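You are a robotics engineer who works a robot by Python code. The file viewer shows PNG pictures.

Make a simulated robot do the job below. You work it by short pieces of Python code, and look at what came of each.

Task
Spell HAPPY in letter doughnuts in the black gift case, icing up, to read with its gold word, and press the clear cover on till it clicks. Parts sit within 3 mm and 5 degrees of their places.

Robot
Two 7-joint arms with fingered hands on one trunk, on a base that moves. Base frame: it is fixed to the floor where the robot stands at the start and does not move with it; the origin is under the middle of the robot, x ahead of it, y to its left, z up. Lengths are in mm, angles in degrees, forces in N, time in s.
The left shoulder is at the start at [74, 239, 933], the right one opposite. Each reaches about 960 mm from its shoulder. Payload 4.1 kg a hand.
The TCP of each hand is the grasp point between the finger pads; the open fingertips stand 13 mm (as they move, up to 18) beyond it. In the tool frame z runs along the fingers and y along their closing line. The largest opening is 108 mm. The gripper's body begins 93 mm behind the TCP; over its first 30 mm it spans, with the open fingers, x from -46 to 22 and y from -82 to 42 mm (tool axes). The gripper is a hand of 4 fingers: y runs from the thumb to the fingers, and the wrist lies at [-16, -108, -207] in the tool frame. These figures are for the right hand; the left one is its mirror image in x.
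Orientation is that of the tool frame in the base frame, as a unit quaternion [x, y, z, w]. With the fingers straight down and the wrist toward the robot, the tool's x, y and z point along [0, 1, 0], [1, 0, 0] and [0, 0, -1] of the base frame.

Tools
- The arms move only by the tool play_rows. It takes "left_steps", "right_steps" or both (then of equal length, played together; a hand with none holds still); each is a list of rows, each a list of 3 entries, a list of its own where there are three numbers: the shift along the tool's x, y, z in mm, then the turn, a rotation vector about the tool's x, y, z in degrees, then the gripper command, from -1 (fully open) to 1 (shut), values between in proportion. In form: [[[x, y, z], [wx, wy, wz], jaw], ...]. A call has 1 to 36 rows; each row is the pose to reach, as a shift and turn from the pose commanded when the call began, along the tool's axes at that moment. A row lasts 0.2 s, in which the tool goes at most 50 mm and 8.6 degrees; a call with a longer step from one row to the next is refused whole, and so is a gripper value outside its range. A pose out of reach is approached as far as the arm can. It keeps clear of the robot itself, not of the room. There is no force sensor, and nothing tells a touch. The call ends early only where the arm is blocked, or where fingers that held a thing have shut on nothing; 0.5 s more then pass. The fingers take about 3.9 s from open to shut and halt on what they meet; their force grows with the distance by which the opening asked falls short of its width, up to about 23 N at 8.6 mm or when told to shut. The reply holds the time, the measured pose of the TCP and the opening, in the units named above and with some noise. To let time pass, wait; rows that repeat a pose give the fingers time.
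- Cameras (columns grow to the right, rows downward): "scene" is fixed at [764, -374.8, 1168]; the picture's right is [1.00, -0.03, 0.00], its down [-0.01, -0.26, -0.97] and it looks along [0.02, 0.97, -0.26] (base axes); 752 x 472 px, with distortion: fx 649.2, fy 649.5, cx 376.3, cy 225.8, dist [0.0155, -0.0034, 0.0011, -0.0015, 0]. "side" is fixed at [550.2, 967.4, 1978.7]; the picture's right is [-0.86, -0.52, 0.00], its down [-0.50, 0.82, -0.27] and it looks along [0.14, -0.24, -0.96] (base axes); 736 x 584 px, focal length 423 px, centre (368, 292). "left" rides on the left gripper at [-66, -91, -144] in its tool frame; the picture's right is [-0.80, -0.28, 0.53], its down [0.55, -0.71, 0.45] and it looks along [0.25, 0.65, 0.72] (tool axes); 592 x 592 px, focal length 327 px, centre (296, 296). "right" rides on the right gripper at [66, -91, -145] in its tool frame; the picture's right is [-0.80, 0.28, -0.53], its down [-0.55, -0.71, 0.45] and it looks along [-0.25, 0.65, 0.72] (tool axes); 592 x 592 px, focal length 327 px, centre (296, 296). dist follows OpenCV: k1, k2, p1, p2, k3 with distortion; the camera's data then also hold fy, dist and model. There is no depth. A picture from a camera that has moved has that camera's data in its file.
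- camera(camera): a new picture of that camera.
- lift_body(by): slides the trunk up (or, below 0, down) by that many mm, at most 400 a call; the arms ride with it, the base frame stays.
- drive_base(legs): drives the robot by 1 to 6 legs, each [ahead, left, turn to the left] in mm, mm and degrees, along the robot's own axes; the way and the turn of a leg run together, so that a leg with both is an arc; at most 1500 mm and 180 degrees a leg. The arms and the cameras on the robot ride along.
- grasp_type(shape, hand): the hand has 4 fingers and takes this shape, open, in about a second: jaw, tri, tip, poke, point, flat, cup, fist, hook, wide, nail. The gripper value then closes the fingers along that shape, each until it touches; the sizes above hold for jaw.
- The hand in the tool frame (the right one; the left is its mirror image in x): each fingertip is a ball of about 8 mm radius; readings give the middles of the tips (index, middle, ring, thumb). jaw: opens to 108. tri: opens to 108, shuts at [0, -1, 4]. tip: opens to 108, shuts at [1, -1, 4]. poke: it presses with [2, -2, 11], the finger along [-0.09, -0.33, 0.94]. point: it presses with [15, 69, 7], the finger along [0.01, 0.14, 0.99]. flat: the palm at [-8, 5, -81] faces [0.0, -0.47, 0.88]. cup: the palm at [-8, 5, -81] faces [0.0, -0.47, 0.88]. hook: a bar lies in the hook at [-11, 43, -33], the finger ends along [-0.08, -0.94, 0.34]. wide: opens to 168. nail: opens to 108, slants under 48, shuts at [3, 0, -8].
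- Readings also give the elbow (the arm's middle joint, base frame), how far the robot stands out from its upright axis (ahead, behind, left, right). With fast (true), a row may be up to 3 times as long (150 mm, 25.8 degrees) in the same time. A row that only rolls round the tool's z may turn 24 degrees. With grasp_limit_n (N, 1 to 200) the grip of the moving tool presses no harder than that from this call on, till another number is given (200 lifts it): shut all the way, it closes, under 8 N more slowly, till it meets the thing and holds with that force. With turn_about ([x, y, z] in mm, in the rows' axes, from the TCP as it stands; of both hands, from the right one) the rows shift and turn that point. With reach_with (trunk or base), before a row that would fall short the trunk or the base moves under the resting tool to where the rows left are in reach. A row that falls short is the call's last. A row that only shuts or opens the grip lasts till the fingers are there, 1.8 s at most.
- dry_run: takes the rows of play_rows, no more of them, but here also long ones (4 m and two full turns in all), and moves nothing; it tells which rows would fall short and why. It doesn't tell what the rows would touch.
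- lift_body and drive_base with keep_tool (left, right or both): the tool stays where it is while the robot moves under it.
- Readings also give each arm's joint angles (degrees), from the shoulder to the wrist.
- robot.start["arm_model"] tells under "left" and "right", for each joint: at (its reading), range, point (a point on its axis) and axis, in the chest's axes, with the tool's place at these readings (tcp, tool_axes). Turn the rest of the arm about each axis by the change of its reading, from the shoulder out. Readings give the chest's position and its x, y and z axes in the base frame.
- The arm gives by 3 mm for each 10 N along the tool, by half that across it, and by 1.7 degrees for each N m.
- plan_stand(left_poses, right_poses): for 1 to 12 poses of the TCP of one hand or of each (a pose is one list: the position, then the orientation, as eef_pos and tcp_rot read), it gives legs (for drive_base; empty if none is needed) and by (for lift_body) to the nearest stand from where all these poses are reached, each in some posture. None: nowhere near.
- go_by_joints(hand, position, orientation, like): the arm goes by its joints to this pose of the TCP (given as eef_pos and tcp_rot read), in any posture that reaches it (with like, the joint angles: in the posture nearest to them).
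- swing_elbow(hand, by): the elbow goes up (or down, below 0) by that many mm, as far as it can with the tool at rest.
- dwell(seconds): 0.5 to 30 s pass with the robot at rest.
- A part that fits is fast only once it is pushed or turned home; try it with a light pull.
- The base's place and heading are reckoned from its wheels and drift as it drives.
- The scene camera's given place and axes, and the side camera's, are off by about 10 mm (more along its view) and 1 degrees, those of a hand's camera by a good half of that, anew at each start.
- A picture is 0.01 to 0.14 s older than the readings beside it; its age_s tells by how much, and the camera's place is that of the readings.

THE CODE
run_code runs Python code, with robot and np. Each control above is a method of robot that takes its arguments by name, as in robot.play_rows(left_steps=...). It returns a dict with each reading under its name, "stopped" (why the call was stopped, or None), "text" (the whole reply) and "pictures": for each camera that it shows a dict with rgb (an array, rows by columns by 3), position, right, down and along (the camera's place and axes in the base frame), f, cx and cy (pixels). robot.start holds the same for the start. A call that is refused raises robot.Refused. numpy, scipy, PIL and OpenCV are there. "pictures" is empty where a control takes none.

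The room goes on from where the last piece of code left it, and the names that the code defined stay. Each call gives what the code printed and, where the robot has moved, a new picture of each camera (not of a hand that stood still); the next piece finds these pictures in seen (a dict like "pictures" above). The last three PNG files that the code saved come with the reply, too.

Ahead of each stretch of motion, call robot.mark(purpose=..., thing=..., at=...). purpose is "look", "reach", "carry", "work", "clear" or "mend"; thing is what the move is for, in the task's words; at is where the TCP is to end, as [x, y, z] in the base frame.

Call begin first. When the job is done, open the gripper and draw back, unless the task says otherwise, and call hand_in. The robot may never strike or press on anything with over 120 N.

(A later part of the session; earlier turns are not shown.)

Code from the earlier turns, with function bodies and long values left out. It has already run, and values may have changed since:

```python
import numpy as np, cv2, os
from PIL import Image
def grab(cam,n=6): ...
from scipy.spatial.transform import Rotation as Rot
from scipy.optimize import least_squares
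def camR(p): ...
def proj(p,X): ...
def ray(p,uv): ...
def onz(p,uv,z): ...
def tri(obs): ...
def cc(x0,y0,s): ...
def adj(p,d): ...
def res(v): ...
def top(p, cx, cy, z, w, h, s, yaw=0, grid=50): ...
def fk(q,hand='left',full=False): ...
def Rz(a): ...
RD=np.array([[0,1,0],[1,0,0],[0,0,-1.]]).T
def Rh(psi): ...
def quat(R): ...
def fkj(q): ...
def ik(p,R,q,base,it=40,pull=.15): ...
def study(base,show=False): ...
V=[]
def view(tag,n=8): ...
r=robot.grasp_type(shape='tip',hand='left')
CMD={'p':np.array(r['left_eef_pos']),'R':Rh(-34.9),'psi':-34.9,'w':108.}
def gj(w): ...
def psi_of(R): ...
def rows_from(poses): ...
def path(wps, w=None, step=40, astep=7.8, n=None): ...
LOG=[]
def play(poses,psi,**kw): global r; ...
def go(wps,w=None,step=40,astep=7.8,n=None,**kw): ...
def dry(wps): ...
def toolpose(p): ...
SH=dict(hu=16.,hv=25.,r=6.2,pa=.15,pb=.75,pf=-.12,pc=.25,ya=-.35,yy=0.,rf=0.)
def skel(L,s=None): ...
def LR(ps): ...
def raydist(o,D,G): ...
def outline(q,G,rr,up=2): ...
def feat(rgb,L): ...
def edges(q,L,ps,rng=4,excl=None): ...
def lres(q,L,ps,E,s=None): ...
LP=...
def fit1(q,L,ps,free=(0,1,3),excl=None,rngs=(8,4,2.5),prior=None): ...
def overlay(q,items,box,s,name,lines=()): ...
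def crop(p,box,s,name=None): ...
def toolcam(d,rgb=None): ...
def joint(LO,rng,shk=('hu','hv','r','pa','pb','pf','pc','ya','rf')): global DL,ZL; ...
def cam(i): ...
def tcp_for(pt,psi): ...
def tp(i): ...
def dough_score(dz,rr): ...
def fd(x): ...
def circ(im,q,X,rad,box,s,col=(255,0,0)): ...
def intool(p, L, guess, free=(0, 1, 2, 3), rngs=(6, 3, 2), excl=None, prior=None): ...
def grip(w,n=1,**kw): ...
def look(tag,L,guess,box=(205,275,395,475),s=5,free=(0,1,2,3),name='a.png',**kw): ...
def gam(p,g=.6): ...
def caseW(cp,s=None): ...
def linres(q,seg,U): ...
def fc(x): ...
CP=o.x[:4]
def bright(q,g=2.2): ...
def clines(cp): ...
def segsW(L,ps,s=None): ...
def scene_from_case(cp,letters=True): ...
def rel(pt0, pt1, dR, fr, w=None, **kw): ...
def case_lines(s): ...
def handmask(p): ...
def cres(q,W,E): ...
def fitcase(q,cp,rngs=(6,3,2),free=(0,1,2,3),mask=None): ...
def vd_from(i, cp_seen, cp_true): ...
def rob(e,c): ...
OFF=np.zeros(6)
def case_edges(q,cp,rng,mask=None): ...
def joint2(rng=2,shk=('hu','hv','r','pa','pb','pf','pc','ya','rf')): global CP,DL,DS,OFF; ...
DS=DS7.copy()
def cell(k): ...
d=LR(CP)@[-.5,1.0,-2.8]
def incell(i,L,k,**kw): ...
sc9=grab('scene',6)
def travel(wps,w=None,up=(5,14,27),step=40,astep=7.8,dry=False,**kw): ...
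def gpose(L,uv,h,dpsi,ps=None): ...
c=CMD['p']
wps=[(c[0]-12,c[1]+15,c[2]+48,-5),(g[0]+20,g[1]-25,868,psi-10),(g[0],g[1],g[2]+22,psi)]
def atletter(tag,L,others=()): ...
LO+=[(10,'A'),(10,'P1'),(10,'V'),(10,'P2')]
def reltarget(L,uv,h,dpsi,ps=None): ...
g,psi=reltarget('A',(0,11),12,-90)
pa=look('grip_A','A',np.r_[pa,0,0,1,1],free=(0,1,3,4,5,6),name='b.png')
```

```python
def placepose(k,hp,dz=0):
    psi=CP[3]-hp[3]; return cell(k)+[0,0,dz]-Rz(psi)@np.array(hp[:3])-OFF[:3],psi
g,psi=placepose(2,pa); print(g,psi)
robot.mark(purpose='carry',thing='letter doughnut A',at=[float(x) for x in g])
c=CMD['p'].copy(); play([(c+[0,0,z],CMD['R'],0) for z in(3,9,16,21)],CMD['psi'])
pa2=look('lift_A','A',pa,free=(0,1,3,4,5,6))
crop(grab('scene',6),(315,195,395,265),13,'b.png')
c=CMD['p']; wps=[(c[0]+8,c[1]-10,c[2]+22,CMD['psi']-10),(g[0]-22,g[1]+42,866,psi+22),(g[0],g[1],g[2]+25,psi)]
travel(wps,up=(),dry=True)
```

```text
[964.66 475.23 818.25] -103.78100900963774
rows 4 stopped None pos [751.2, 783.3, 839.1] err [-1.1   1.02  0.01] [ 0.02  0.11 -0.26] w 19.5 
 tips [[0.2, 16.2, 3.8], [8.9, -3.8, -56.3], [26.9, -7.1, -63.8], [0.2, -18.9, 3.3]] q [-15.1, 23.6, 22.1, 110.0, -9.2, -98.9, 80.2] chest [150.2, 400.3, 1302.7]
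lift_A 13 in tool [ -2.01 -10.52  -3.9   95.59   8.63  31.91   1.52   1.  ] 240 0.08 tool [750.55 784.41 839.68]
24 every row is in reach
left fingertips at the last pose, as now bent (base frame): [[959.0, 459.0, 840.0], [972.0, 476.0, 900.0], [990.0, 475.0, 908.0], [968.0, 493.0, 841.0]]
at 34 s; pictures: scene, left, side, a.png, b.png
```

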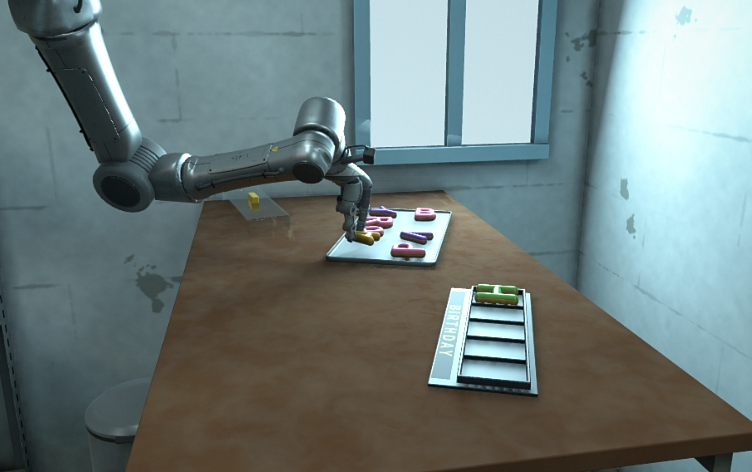

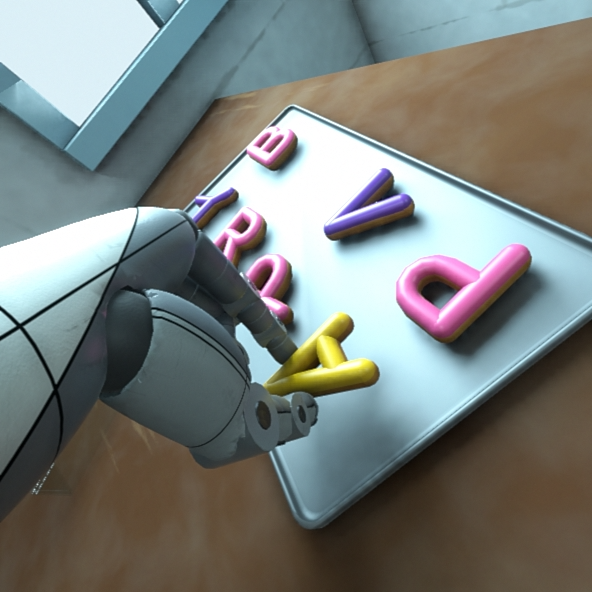

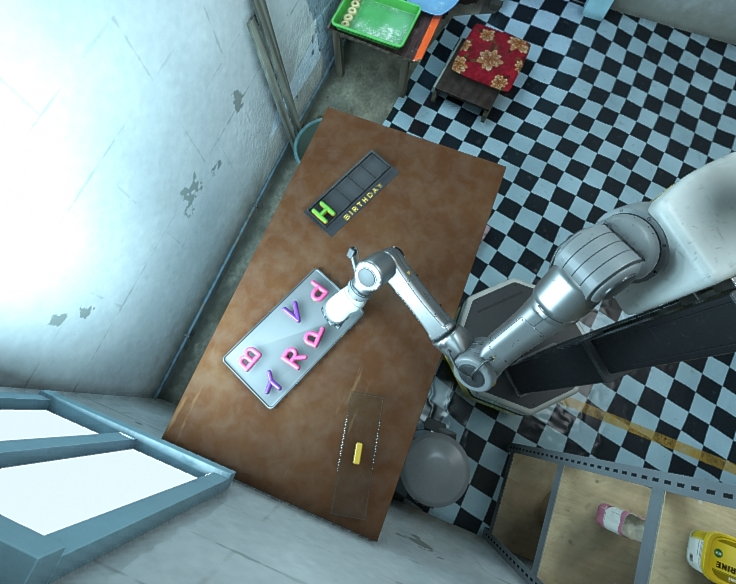

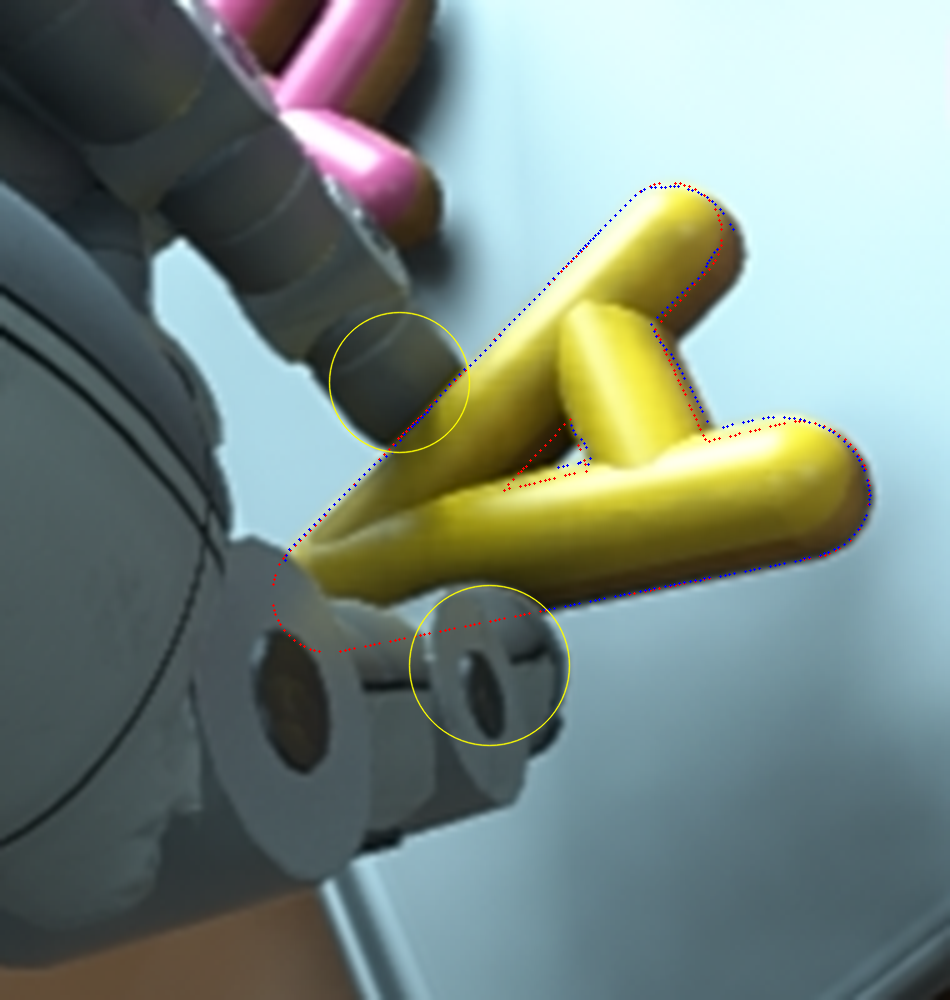

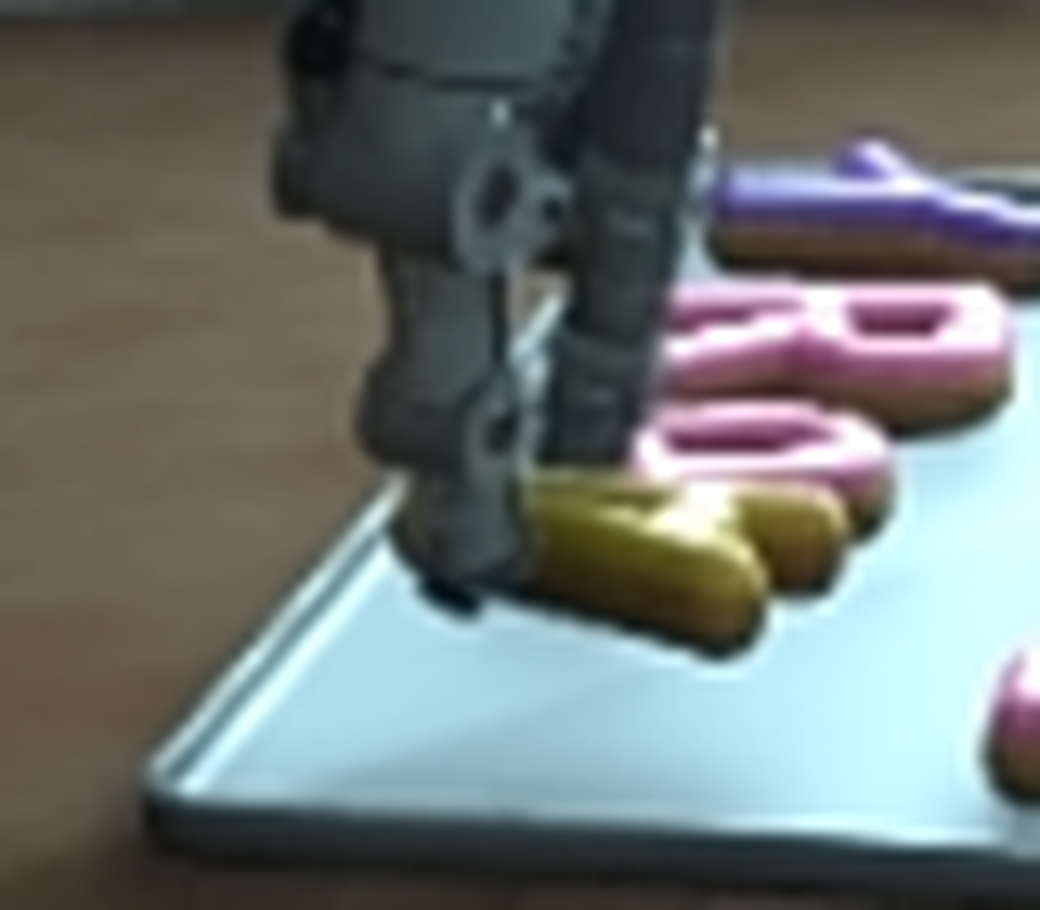

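```python
travel(wps,up=())
def lres(q,L,ps,E,s=None):
    D=ray(q,E); G=segsW(L,ps,s); d,n=raydist(q['position'],D,G)
    th=np.arcsin(np.clip(-n[:,2],-1,1)); e=d-(s or SH)['r']*np.cos(np.maximum(0,th-np.radians(12)))
    if L[0]=='A':
        e2=raydist(q['position'],D,G-LR(ps)[:,2]*4.2)[0]-7.0
        e=np.where((abs(e2)<abs(e))&(e>0),e2,e)
    return e
PRI=[5,5,8,12,12,.08]
pa=look('over_c2','A',[-1.5,-10.4,-3.9,91,0,0,.96,1],free=(0,1,3,4,5,6),prior=PRI,rngs=(4,3,2))
def held(k,hp,rngs=(8,4,2),box=(152,152,592,592),others=()):
    cp,E,e=fitcase(cam(-1),CP,rngs=rngs); vd_from(-1,cp,CP); a,R=tp(-1); Rl=R@RD.T
    uvz=LR(CP).T@(a+Rl@hp[:3]-cell(k)); rot=Rot.from_matrix(LR(CP).T@Rl@LR(hp)).as_rotvec(degrees=True)
    print('case',cp-CP,len(E),round(e,2),'off',a-CMD['p'],'uvz',uvz,'rot',rot)
    print('tips in cell',[LR(CP).T@(a+R@r['left_fingertips'][t]-cell(k))+[0,0,11.2] for t in(0,3)])
    im=overlay(bright(cam(-1),1.6),[(L,np.r_[cell(j),CP[3]],None) for L,j in others],box,2.5,None,clines(CP))
    for n,u in E: cv2.circle(im,tuple(int(x) for x in (u-box[:2])*2.5),2,(0,0,255),-1)
    Image.fromarray(im).save('b.png'); return uvz,rot
uvz,rot=held(2,pa,others=[('H',1)])
def sceneview(L,hp,name='c.png'):
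    a,R=tp(-1); Rl=R@RD.T; qs=adj(grab('scene',6),DS); u=proj(qs,a).astype(int); box=(u[0]-45,u[1]-35,u[0]+45,u[1]+45)
    im=overlay(qs,[],box,12,None); G=segsW(L,hp)@Rl.T+a
    for GG,rr,col in((G,SH['r'],(255,0,0)),(G-Rl@LR(hp)[:,2]*4.2,7.,(0,0,255))):
        for x in outline(qs,GG,rr)[0]: cv2.circle(im,tuple(int(t) for t in (x-box[:2])*12),2,col,-1)
    Image.fromarray(im).save(name)
sceneview('A',pa)
```

```text
rows 24 stopped None pos [963.0, 474.6, 844.9] err [-1.66 -0.63  1.65] [ 0.15  0.33 -0.11] w 20.1 
 tips [[-0.9, 16.0, 3.8], [8.9, -3.8, -56.3], [27.1, -6.1, -64.9], [0.2, -18.9, 3.3]] q [34.4, 51.5, -18.7, 53.5, 92.1, -79.9, -81.6] chest [150.4, 400.8, 1302.0]
over_c2 14 in tool [ -2.25 -10.73  -3.9   96.88  11.19  51.57   2.33   1.  ] 238 0.08 tool [962.45 474.93 844.15]
case [ 0.52 -0.36 -0.47  0.12] 134 0.18 off [-2.63  0.01  1.36] uvz [-0.33 -1.43 25.5 ] rot [ 8.41 52.17  4.79]
tips in cell [array([18.17,  7.92, 36.71]), array([-16.69,   9.94,  37.26])]
at 40 s; pictures: scene, left, side, a.png, b.png, c.png
```

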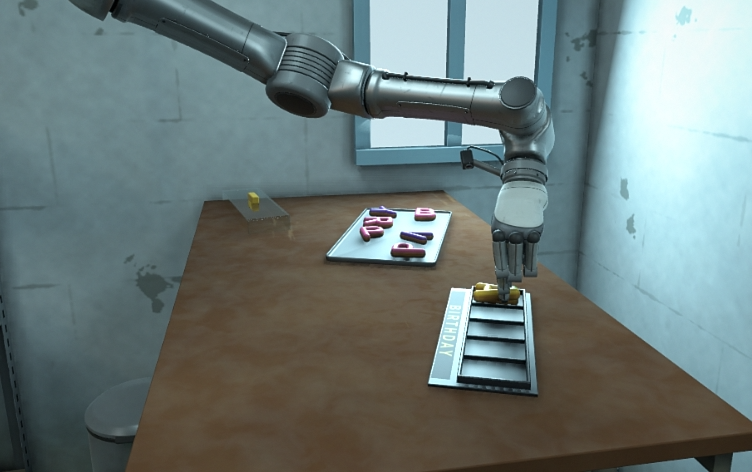

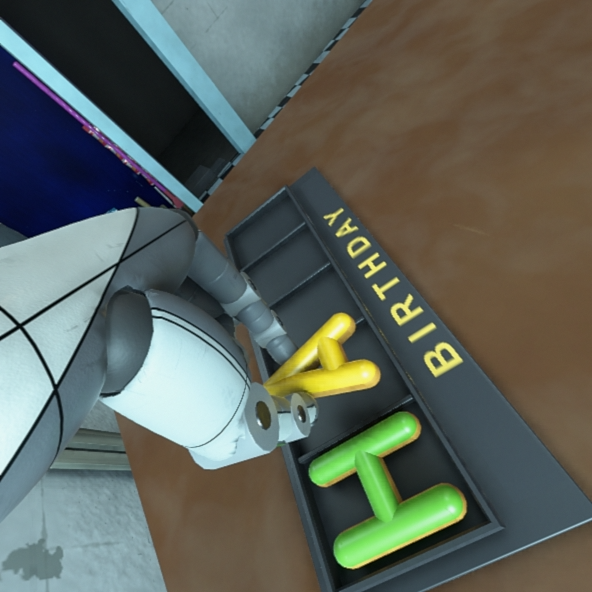

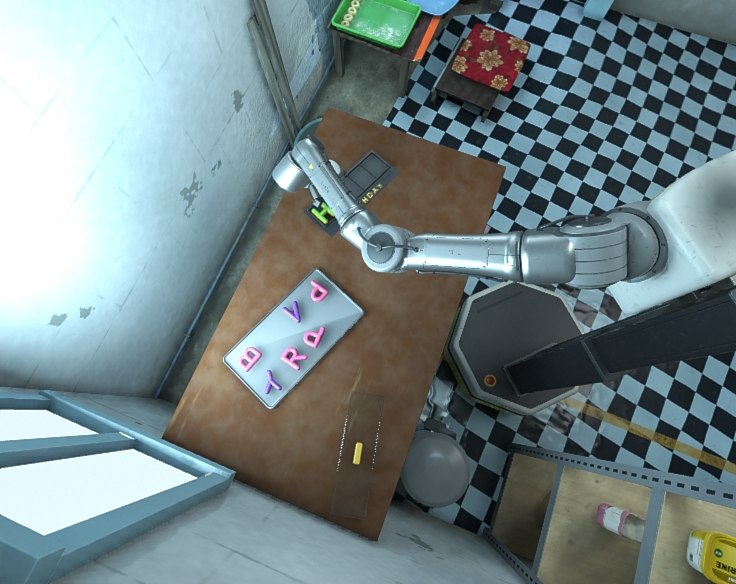

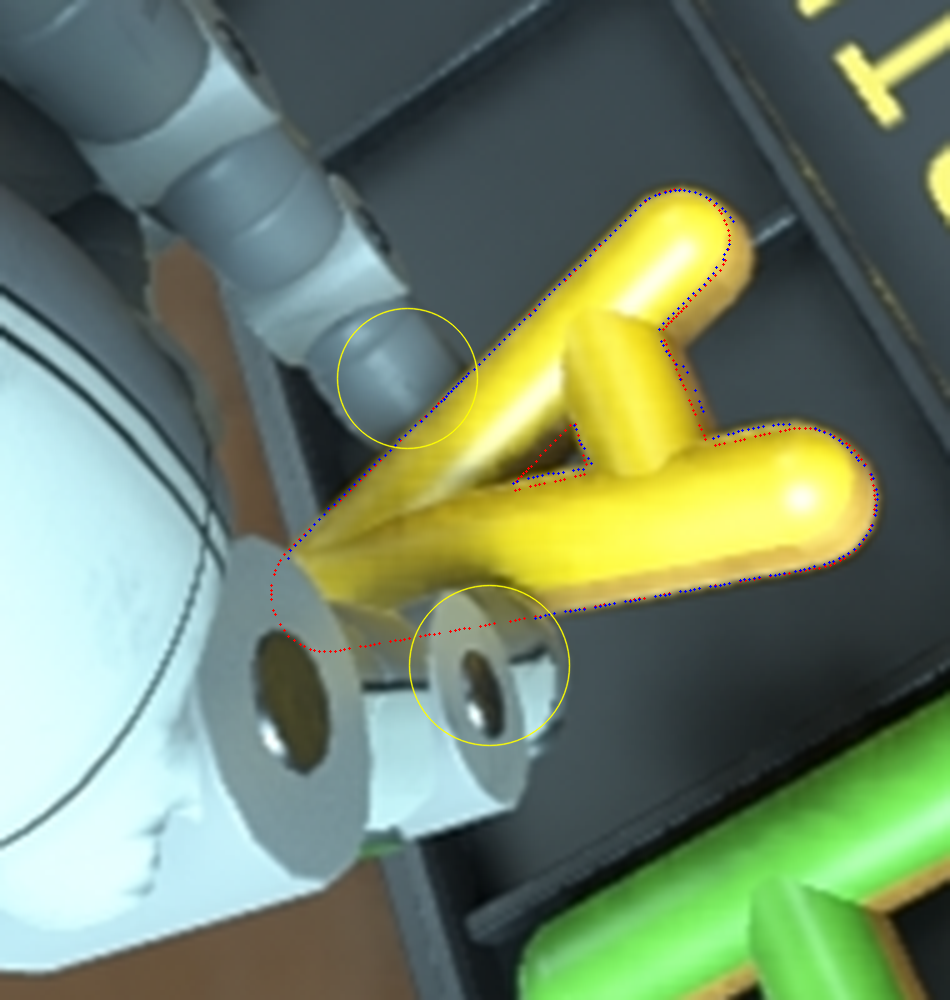

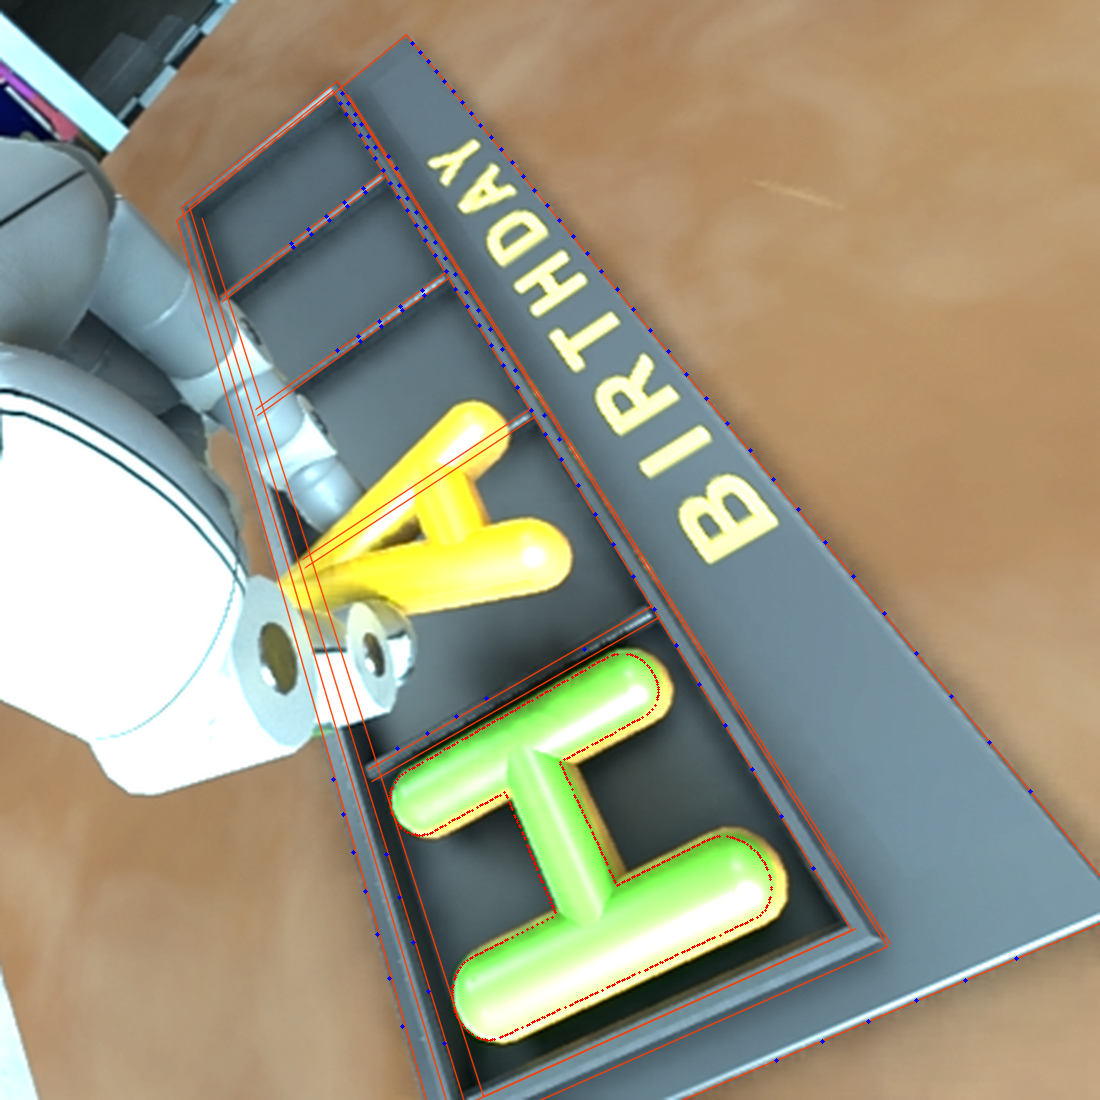

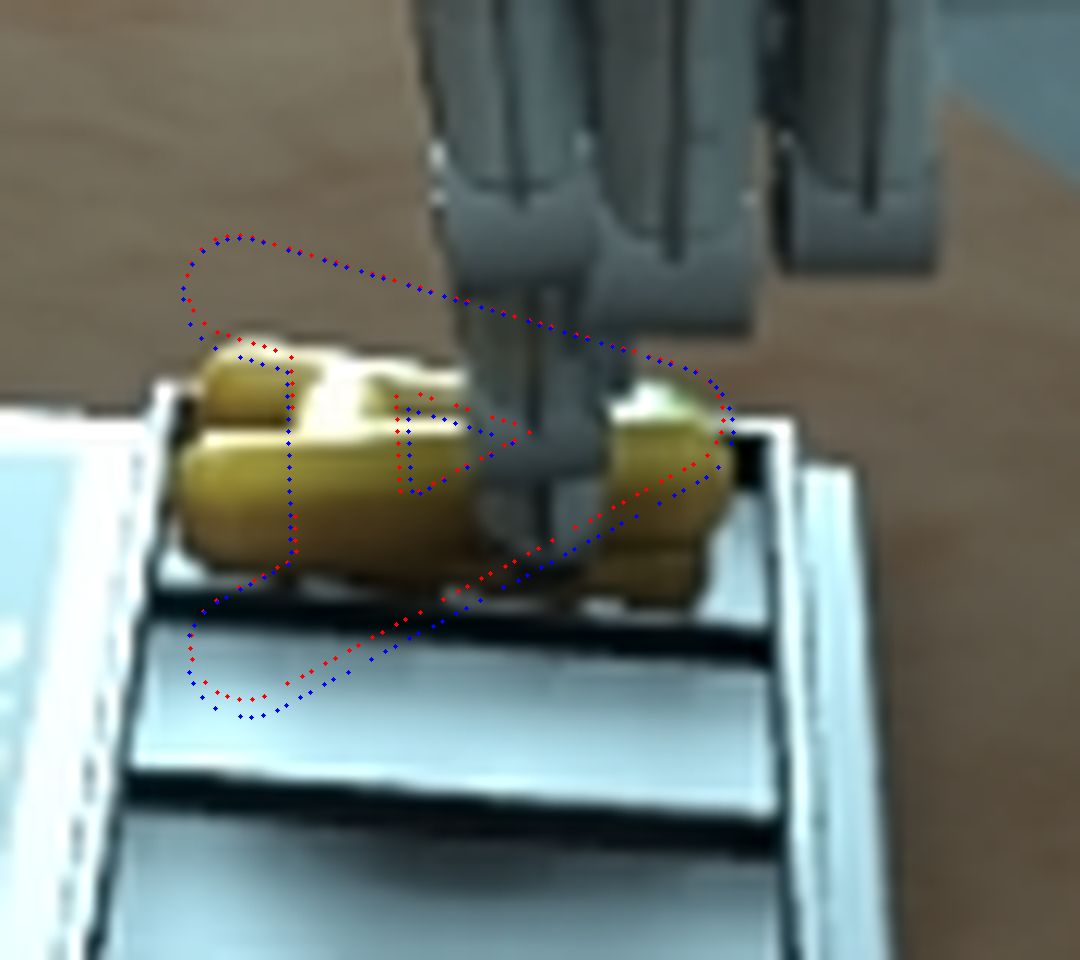

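```python
def fit1(q,L,ps,free=(0,1,3),excl=None,rngs=(8,4,2.5),prior=None):
    ps=np.array(ps,float); free=list(free); p0=ps.copy()
    for g in rngs:
        E=edges(q,L,ps,g,excl)
        def f(x):
            a=ps.copy();a[free]=x; e=rob(lres(q,L,a,E),.15*g)
            return e if prior is None else np.r_[e,(x-p0[free])/np.array(prior)]
        o=least_squares(f,ps[free],x_scale='jac'); ps[free]=o.x
    return ps,E,np.median(np.abs(o.fun))
PRI=[5,5,8,5,4,.04]
for i in(11,12,13,14):
    pa,E,e,q=intool(V[i],'A',[-1.5,-10.4,-3.9,91,0,0,.96 if i>11 else 1,1],free=(0,1,3,4,5,6),prior=PRI,rngs=(4,3,3)); print(pa,len(E),e)
overlay(q,[('A',pa,E)],(205,275,395,475),5,'a.png')
uvz,rot=held(2,pa,others=[('H',1)]); sceneview('A',pa)
incell(-1,'H',1)
```

```text
[ -1.45 -10.17  -3.9   89.44  -1.93   0.21   0.98   1.  ] 243 0.15786570421295115
[ -1.43 -10.53  -3.9   90.12  -0.75   0.99   0.95   1.  ] 196 0.12187379534071087
[-2.08 -9.79 -3.9  90.37  1.26  3.74  0.94  1.  ] 177 0.13942304885418022
[ -2.46 -10.59  -3.9   89.84   3.66   2.56   0.92   1.  ] 185 0.13616203264172685
case [ 0. -0. -0.  0.] 134 0.18 off [-2.63  0.01  1.36] uvz [-0.54 -1.28 25.5 ] rot [ 3.3   2.6  -1.68]
tips in cell [array([18.17,  7.92, 36.71]), array([-16.69,   9.94,  37.26])]
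case [-0.    0.   -0.01  0.  ] 133 0.18 | H uvz [ 0.24 -0.54  0.  ] yaw -0.28 482 0.25
at 40 s; pictures: a.png, b.png, c.png
```

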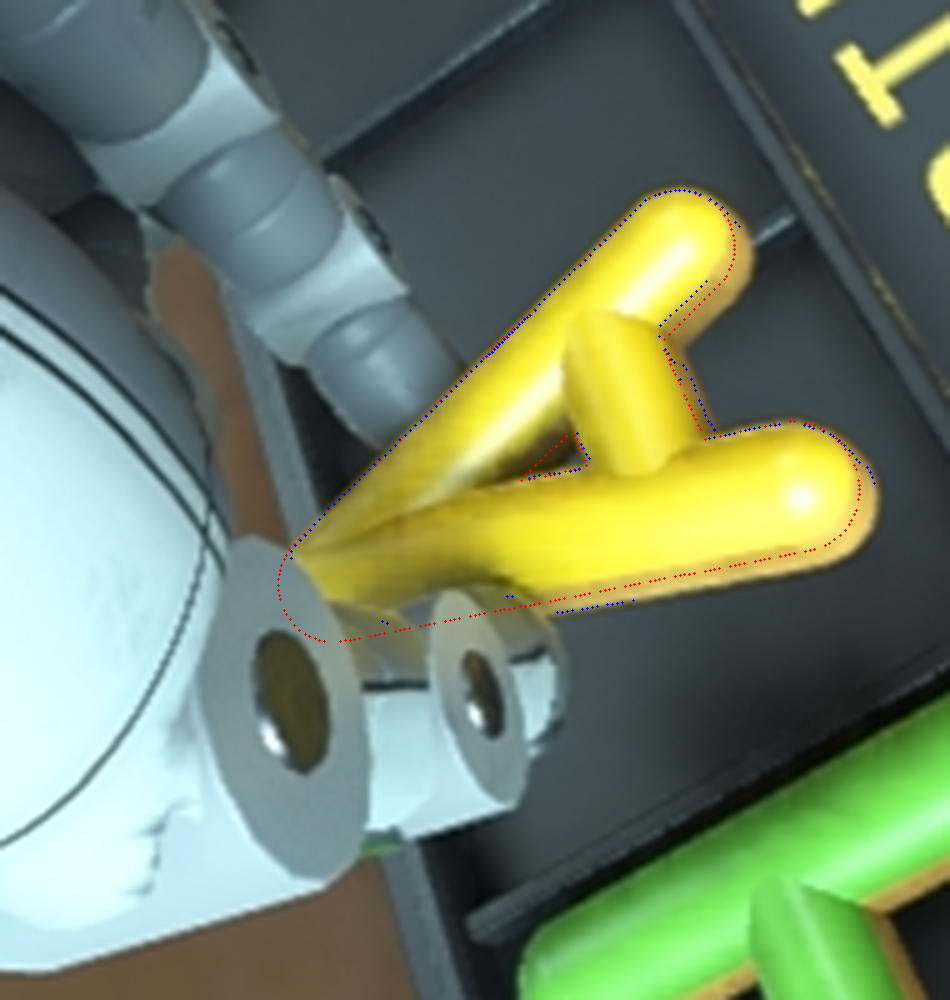

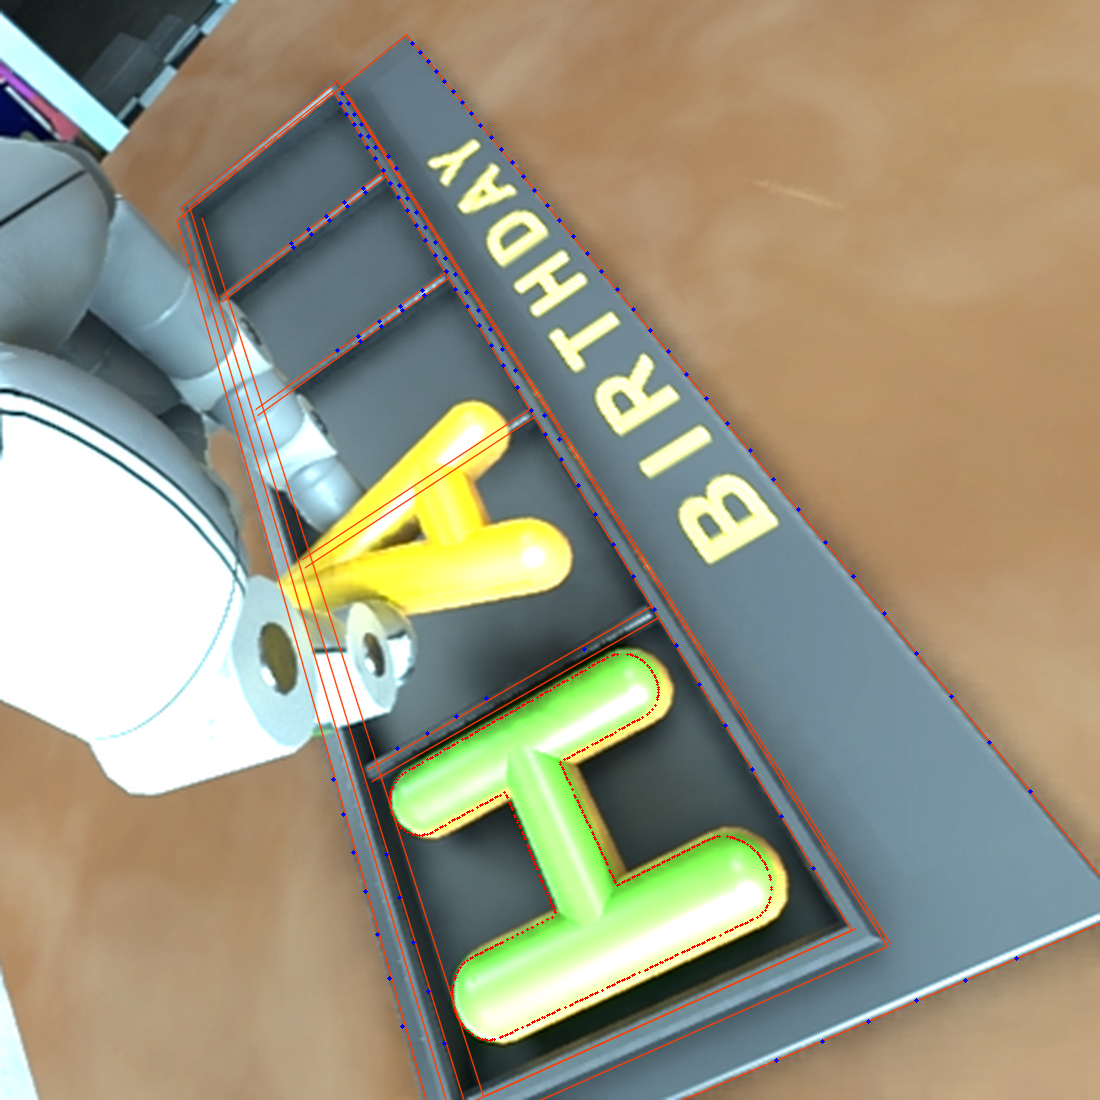

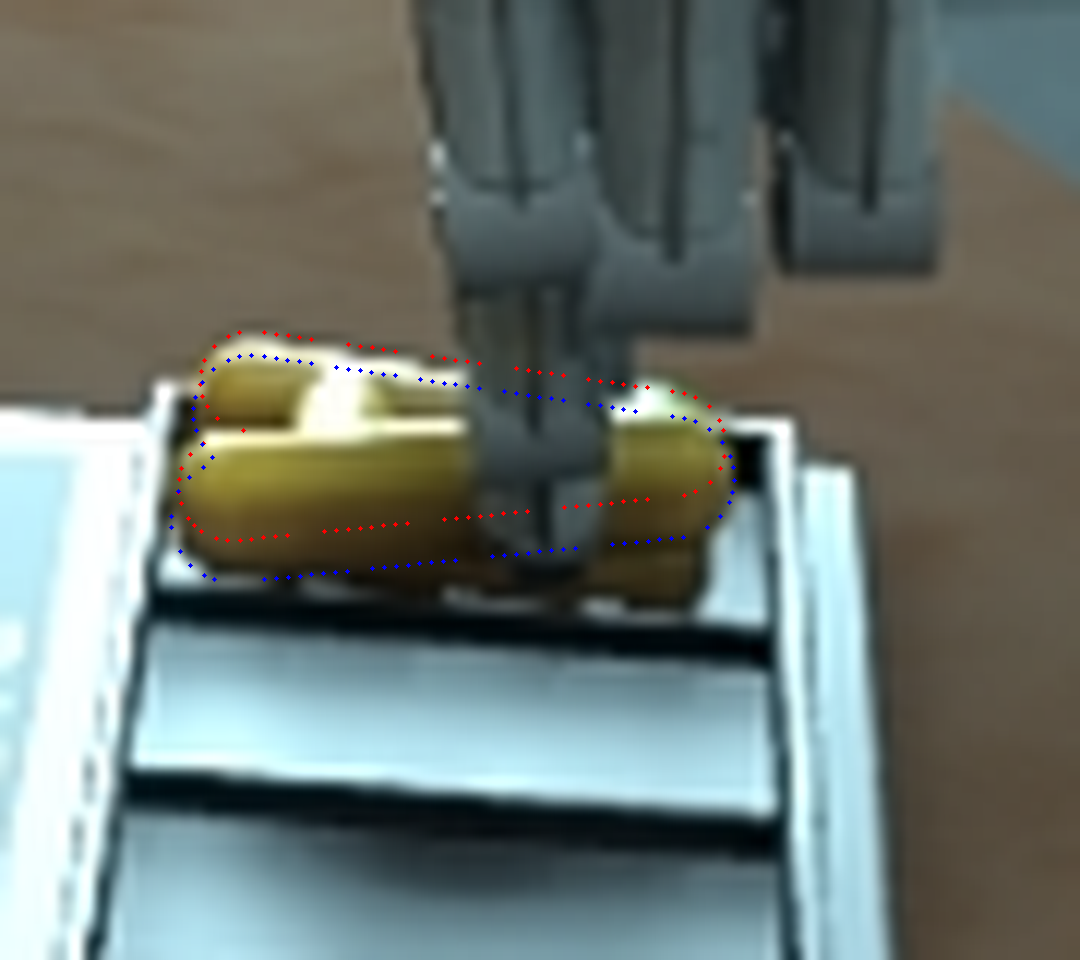

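```python
def lower(hp,duvz,rotv,fr=((.3,.12),(.75,.38),(1,.66),(1,.88),(1,1))):
    a,R=tp(-1); Rl=R@RD.T; B=Rl.T@LR(CP)
    ps_=rel(np.array(hp[:3]),hp[:3]+B@np.array(duvz),Rot.from_rotvec(B@np.array(rotv,float),degrees=True).as_matrix(),fr)
    return play(ps_,psi_of(ps_[-1][1]))
lower(pa,[.5,1.0,-25.0],[-1,0,1.8])
pa=look('in_c2','A',[-2,-10.4,-3.9,90,1,0,.94,1],free=(0,1,3,4,5,6),prior=PRI,rngs=(4,3,3))
uvz,rot=held(2,pa,others=[('H',1),('A',2)]); sceneview('A',pa)
```

```text
rows 5 stopped None pos [963.1, 474.6, 819.7] err [-2.8  -0.14  1.63] [-0.19  0.05 -0.19] w 21.0 
 tips [[-0.9, 16.0, 3.8], [8.9, -3.8, -56.3], [27.1, -6.1, -64.9], [0.2, -18.9, 3.3]] q [35.8, 48.9, -19.0, 47.2, 91.4, -78.6, -84.3] chest [150.3, 400.7, 1302.0]
in_c2 15 in tool [ -1.68 -10.45  -3.9   89.98   0.85   3.87   0.91   1.  ] 241 0.2 tool [961.87 473.18 818.58]
case [-0.41 -1.14 -1.    0.07] 118 0.12 off [-3.56 -0.45  1.51] uvz [ 1.45 -0.77  0.61] rot [-0.34  3.7   0.19]
tips in cell [array([19.08,  8.86, 11.76]), array([-15.82,   9.82,  12.14])]
at 42 s; pictures: scene, left, side, a.png, b.png, c.png
```

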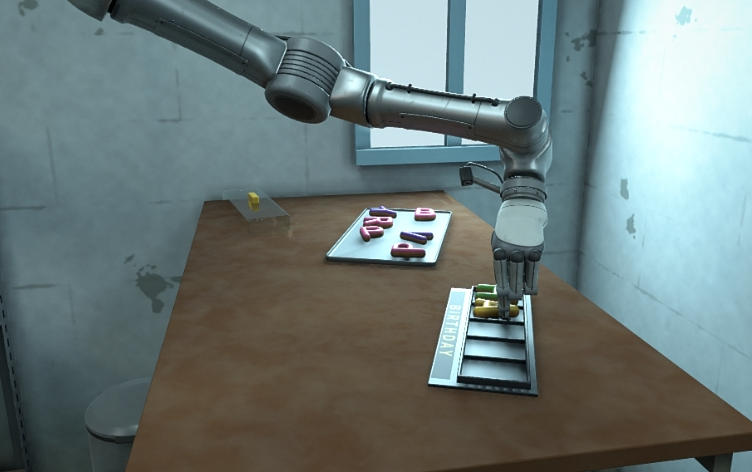

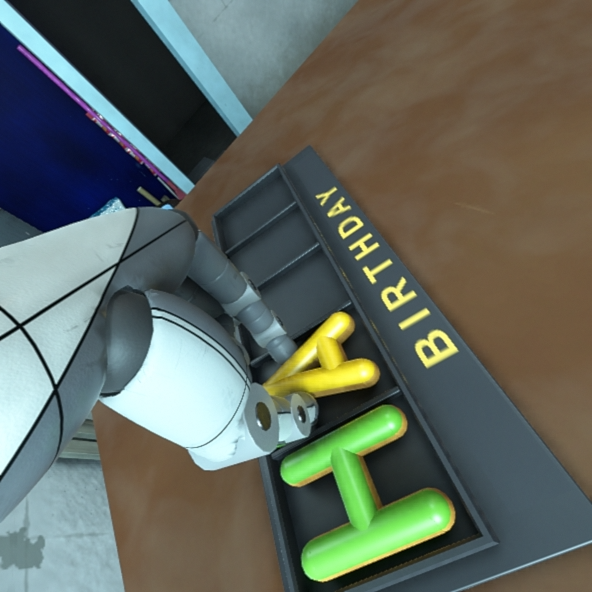

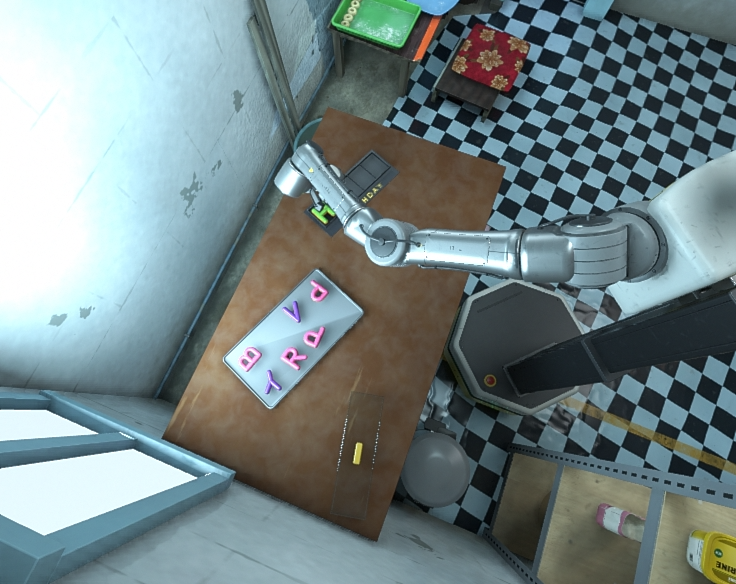

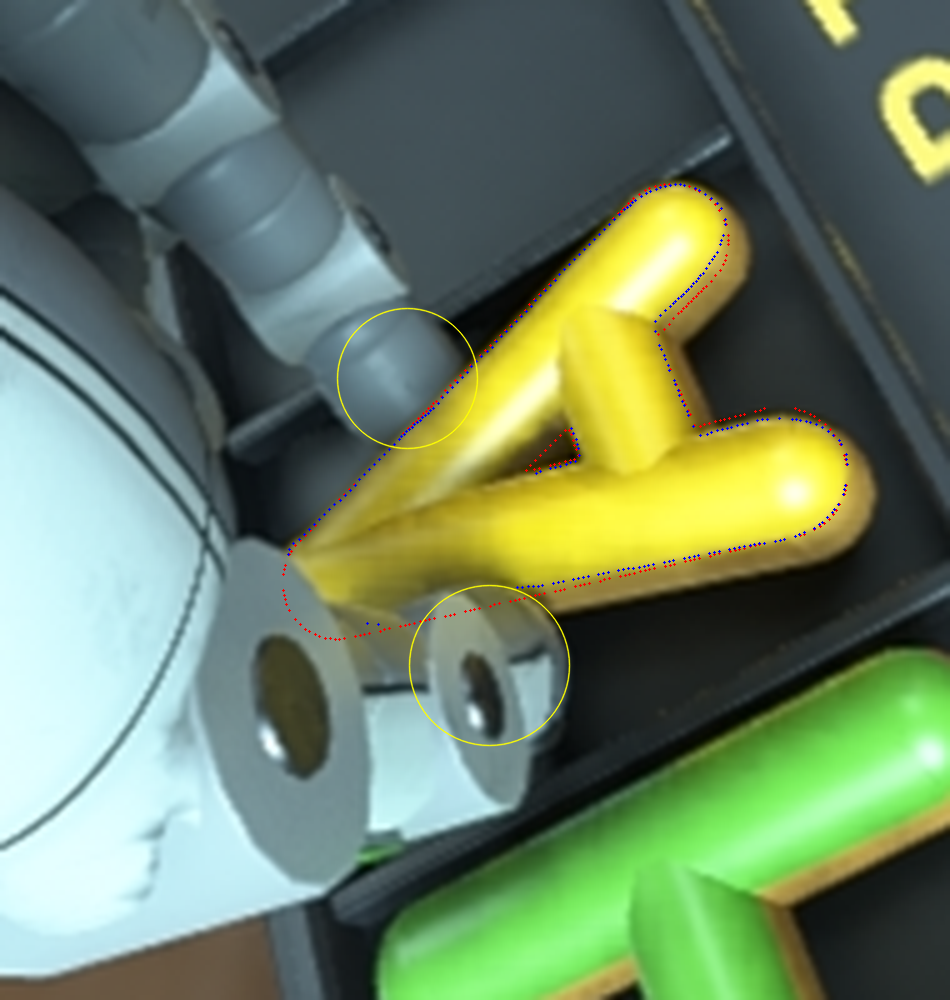

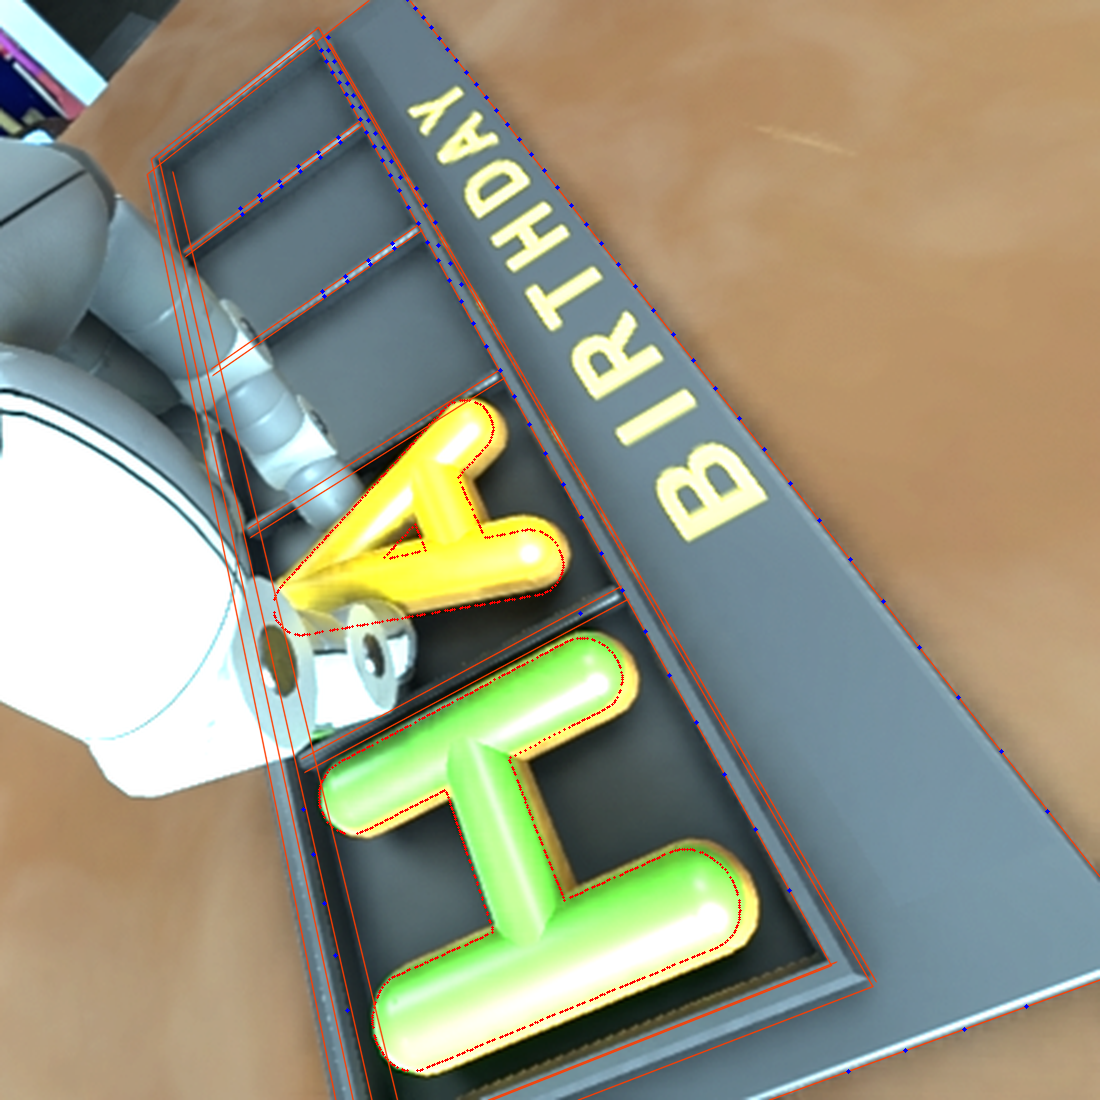

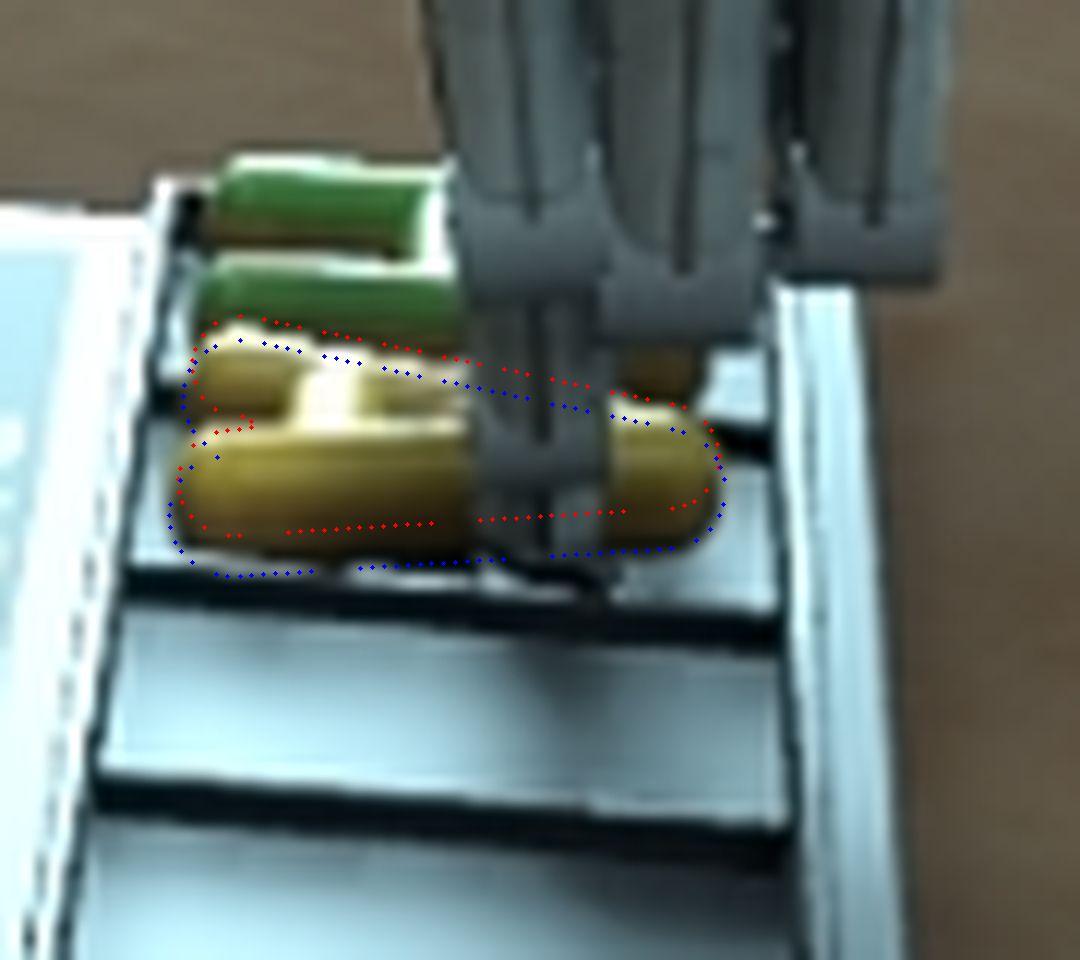

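```python
def release(duvz,w):
    c=CMD['p']+LR(CP)@np.array(duvz,float)
    return play(([(c,CMD['R'],0)] if np.any(duvz) else [])+[(c,CMD['R'],w)],CMD['psi'])
release([-1.2,.7,0],27)
def check(tag,items,box=(152,152,592,592)):
    p=view(tag); p['cmd']=dict(CMD)
    ps=[(L,incell(-1,L,k,rngs=(6,4,3)),None) for L,k in items]
    overlay(bright(cam(-1),1.3),ps,box,2.5,'b.png',clines(CP)); a,R=tp(-1)
    print('tips in case',[LR(CP).T@(a+R@r['left_fingertips'][t]-cell(items[-1][1]))+[0,0,11.2] for t in(0,3)])
check('rel_A',[('H',1),('A',2)])
```

```text
rows 2 stopped None pos [964.5, 473.7, 819.1] err [-2.34 -2.06  1.03] [-0.19  0.05 -0.19] w 27.3 
 tips [[-0.6, 18.8, 3.6], [8.9, -3.8, -56.3], [27.1, -6.1, -64.9], [1.0, -21.5, 2.9]] q [36.0, 48.9, -19.0, 46.9, 91.4, -78.7, -84.5] chest [150.3, 400.5, 1302.0]
case [-1.06 -0.14  0.08  0.14] 116 0.11 | H uvz [ 0.15 -0.37  0.  ] yaw -0.26 554 0.25
case [-0. -0.  0. -0.] 116 0.11 | A uvz [ 1.   -0.48  0.  ] yaw -0.4 294 0.14
tips in case [array([21.38,  9.76, 12.3 ]), array([-18.93,  11.22,  12.85])]
at 43 s; pictures: scene, left, side, b.png
```

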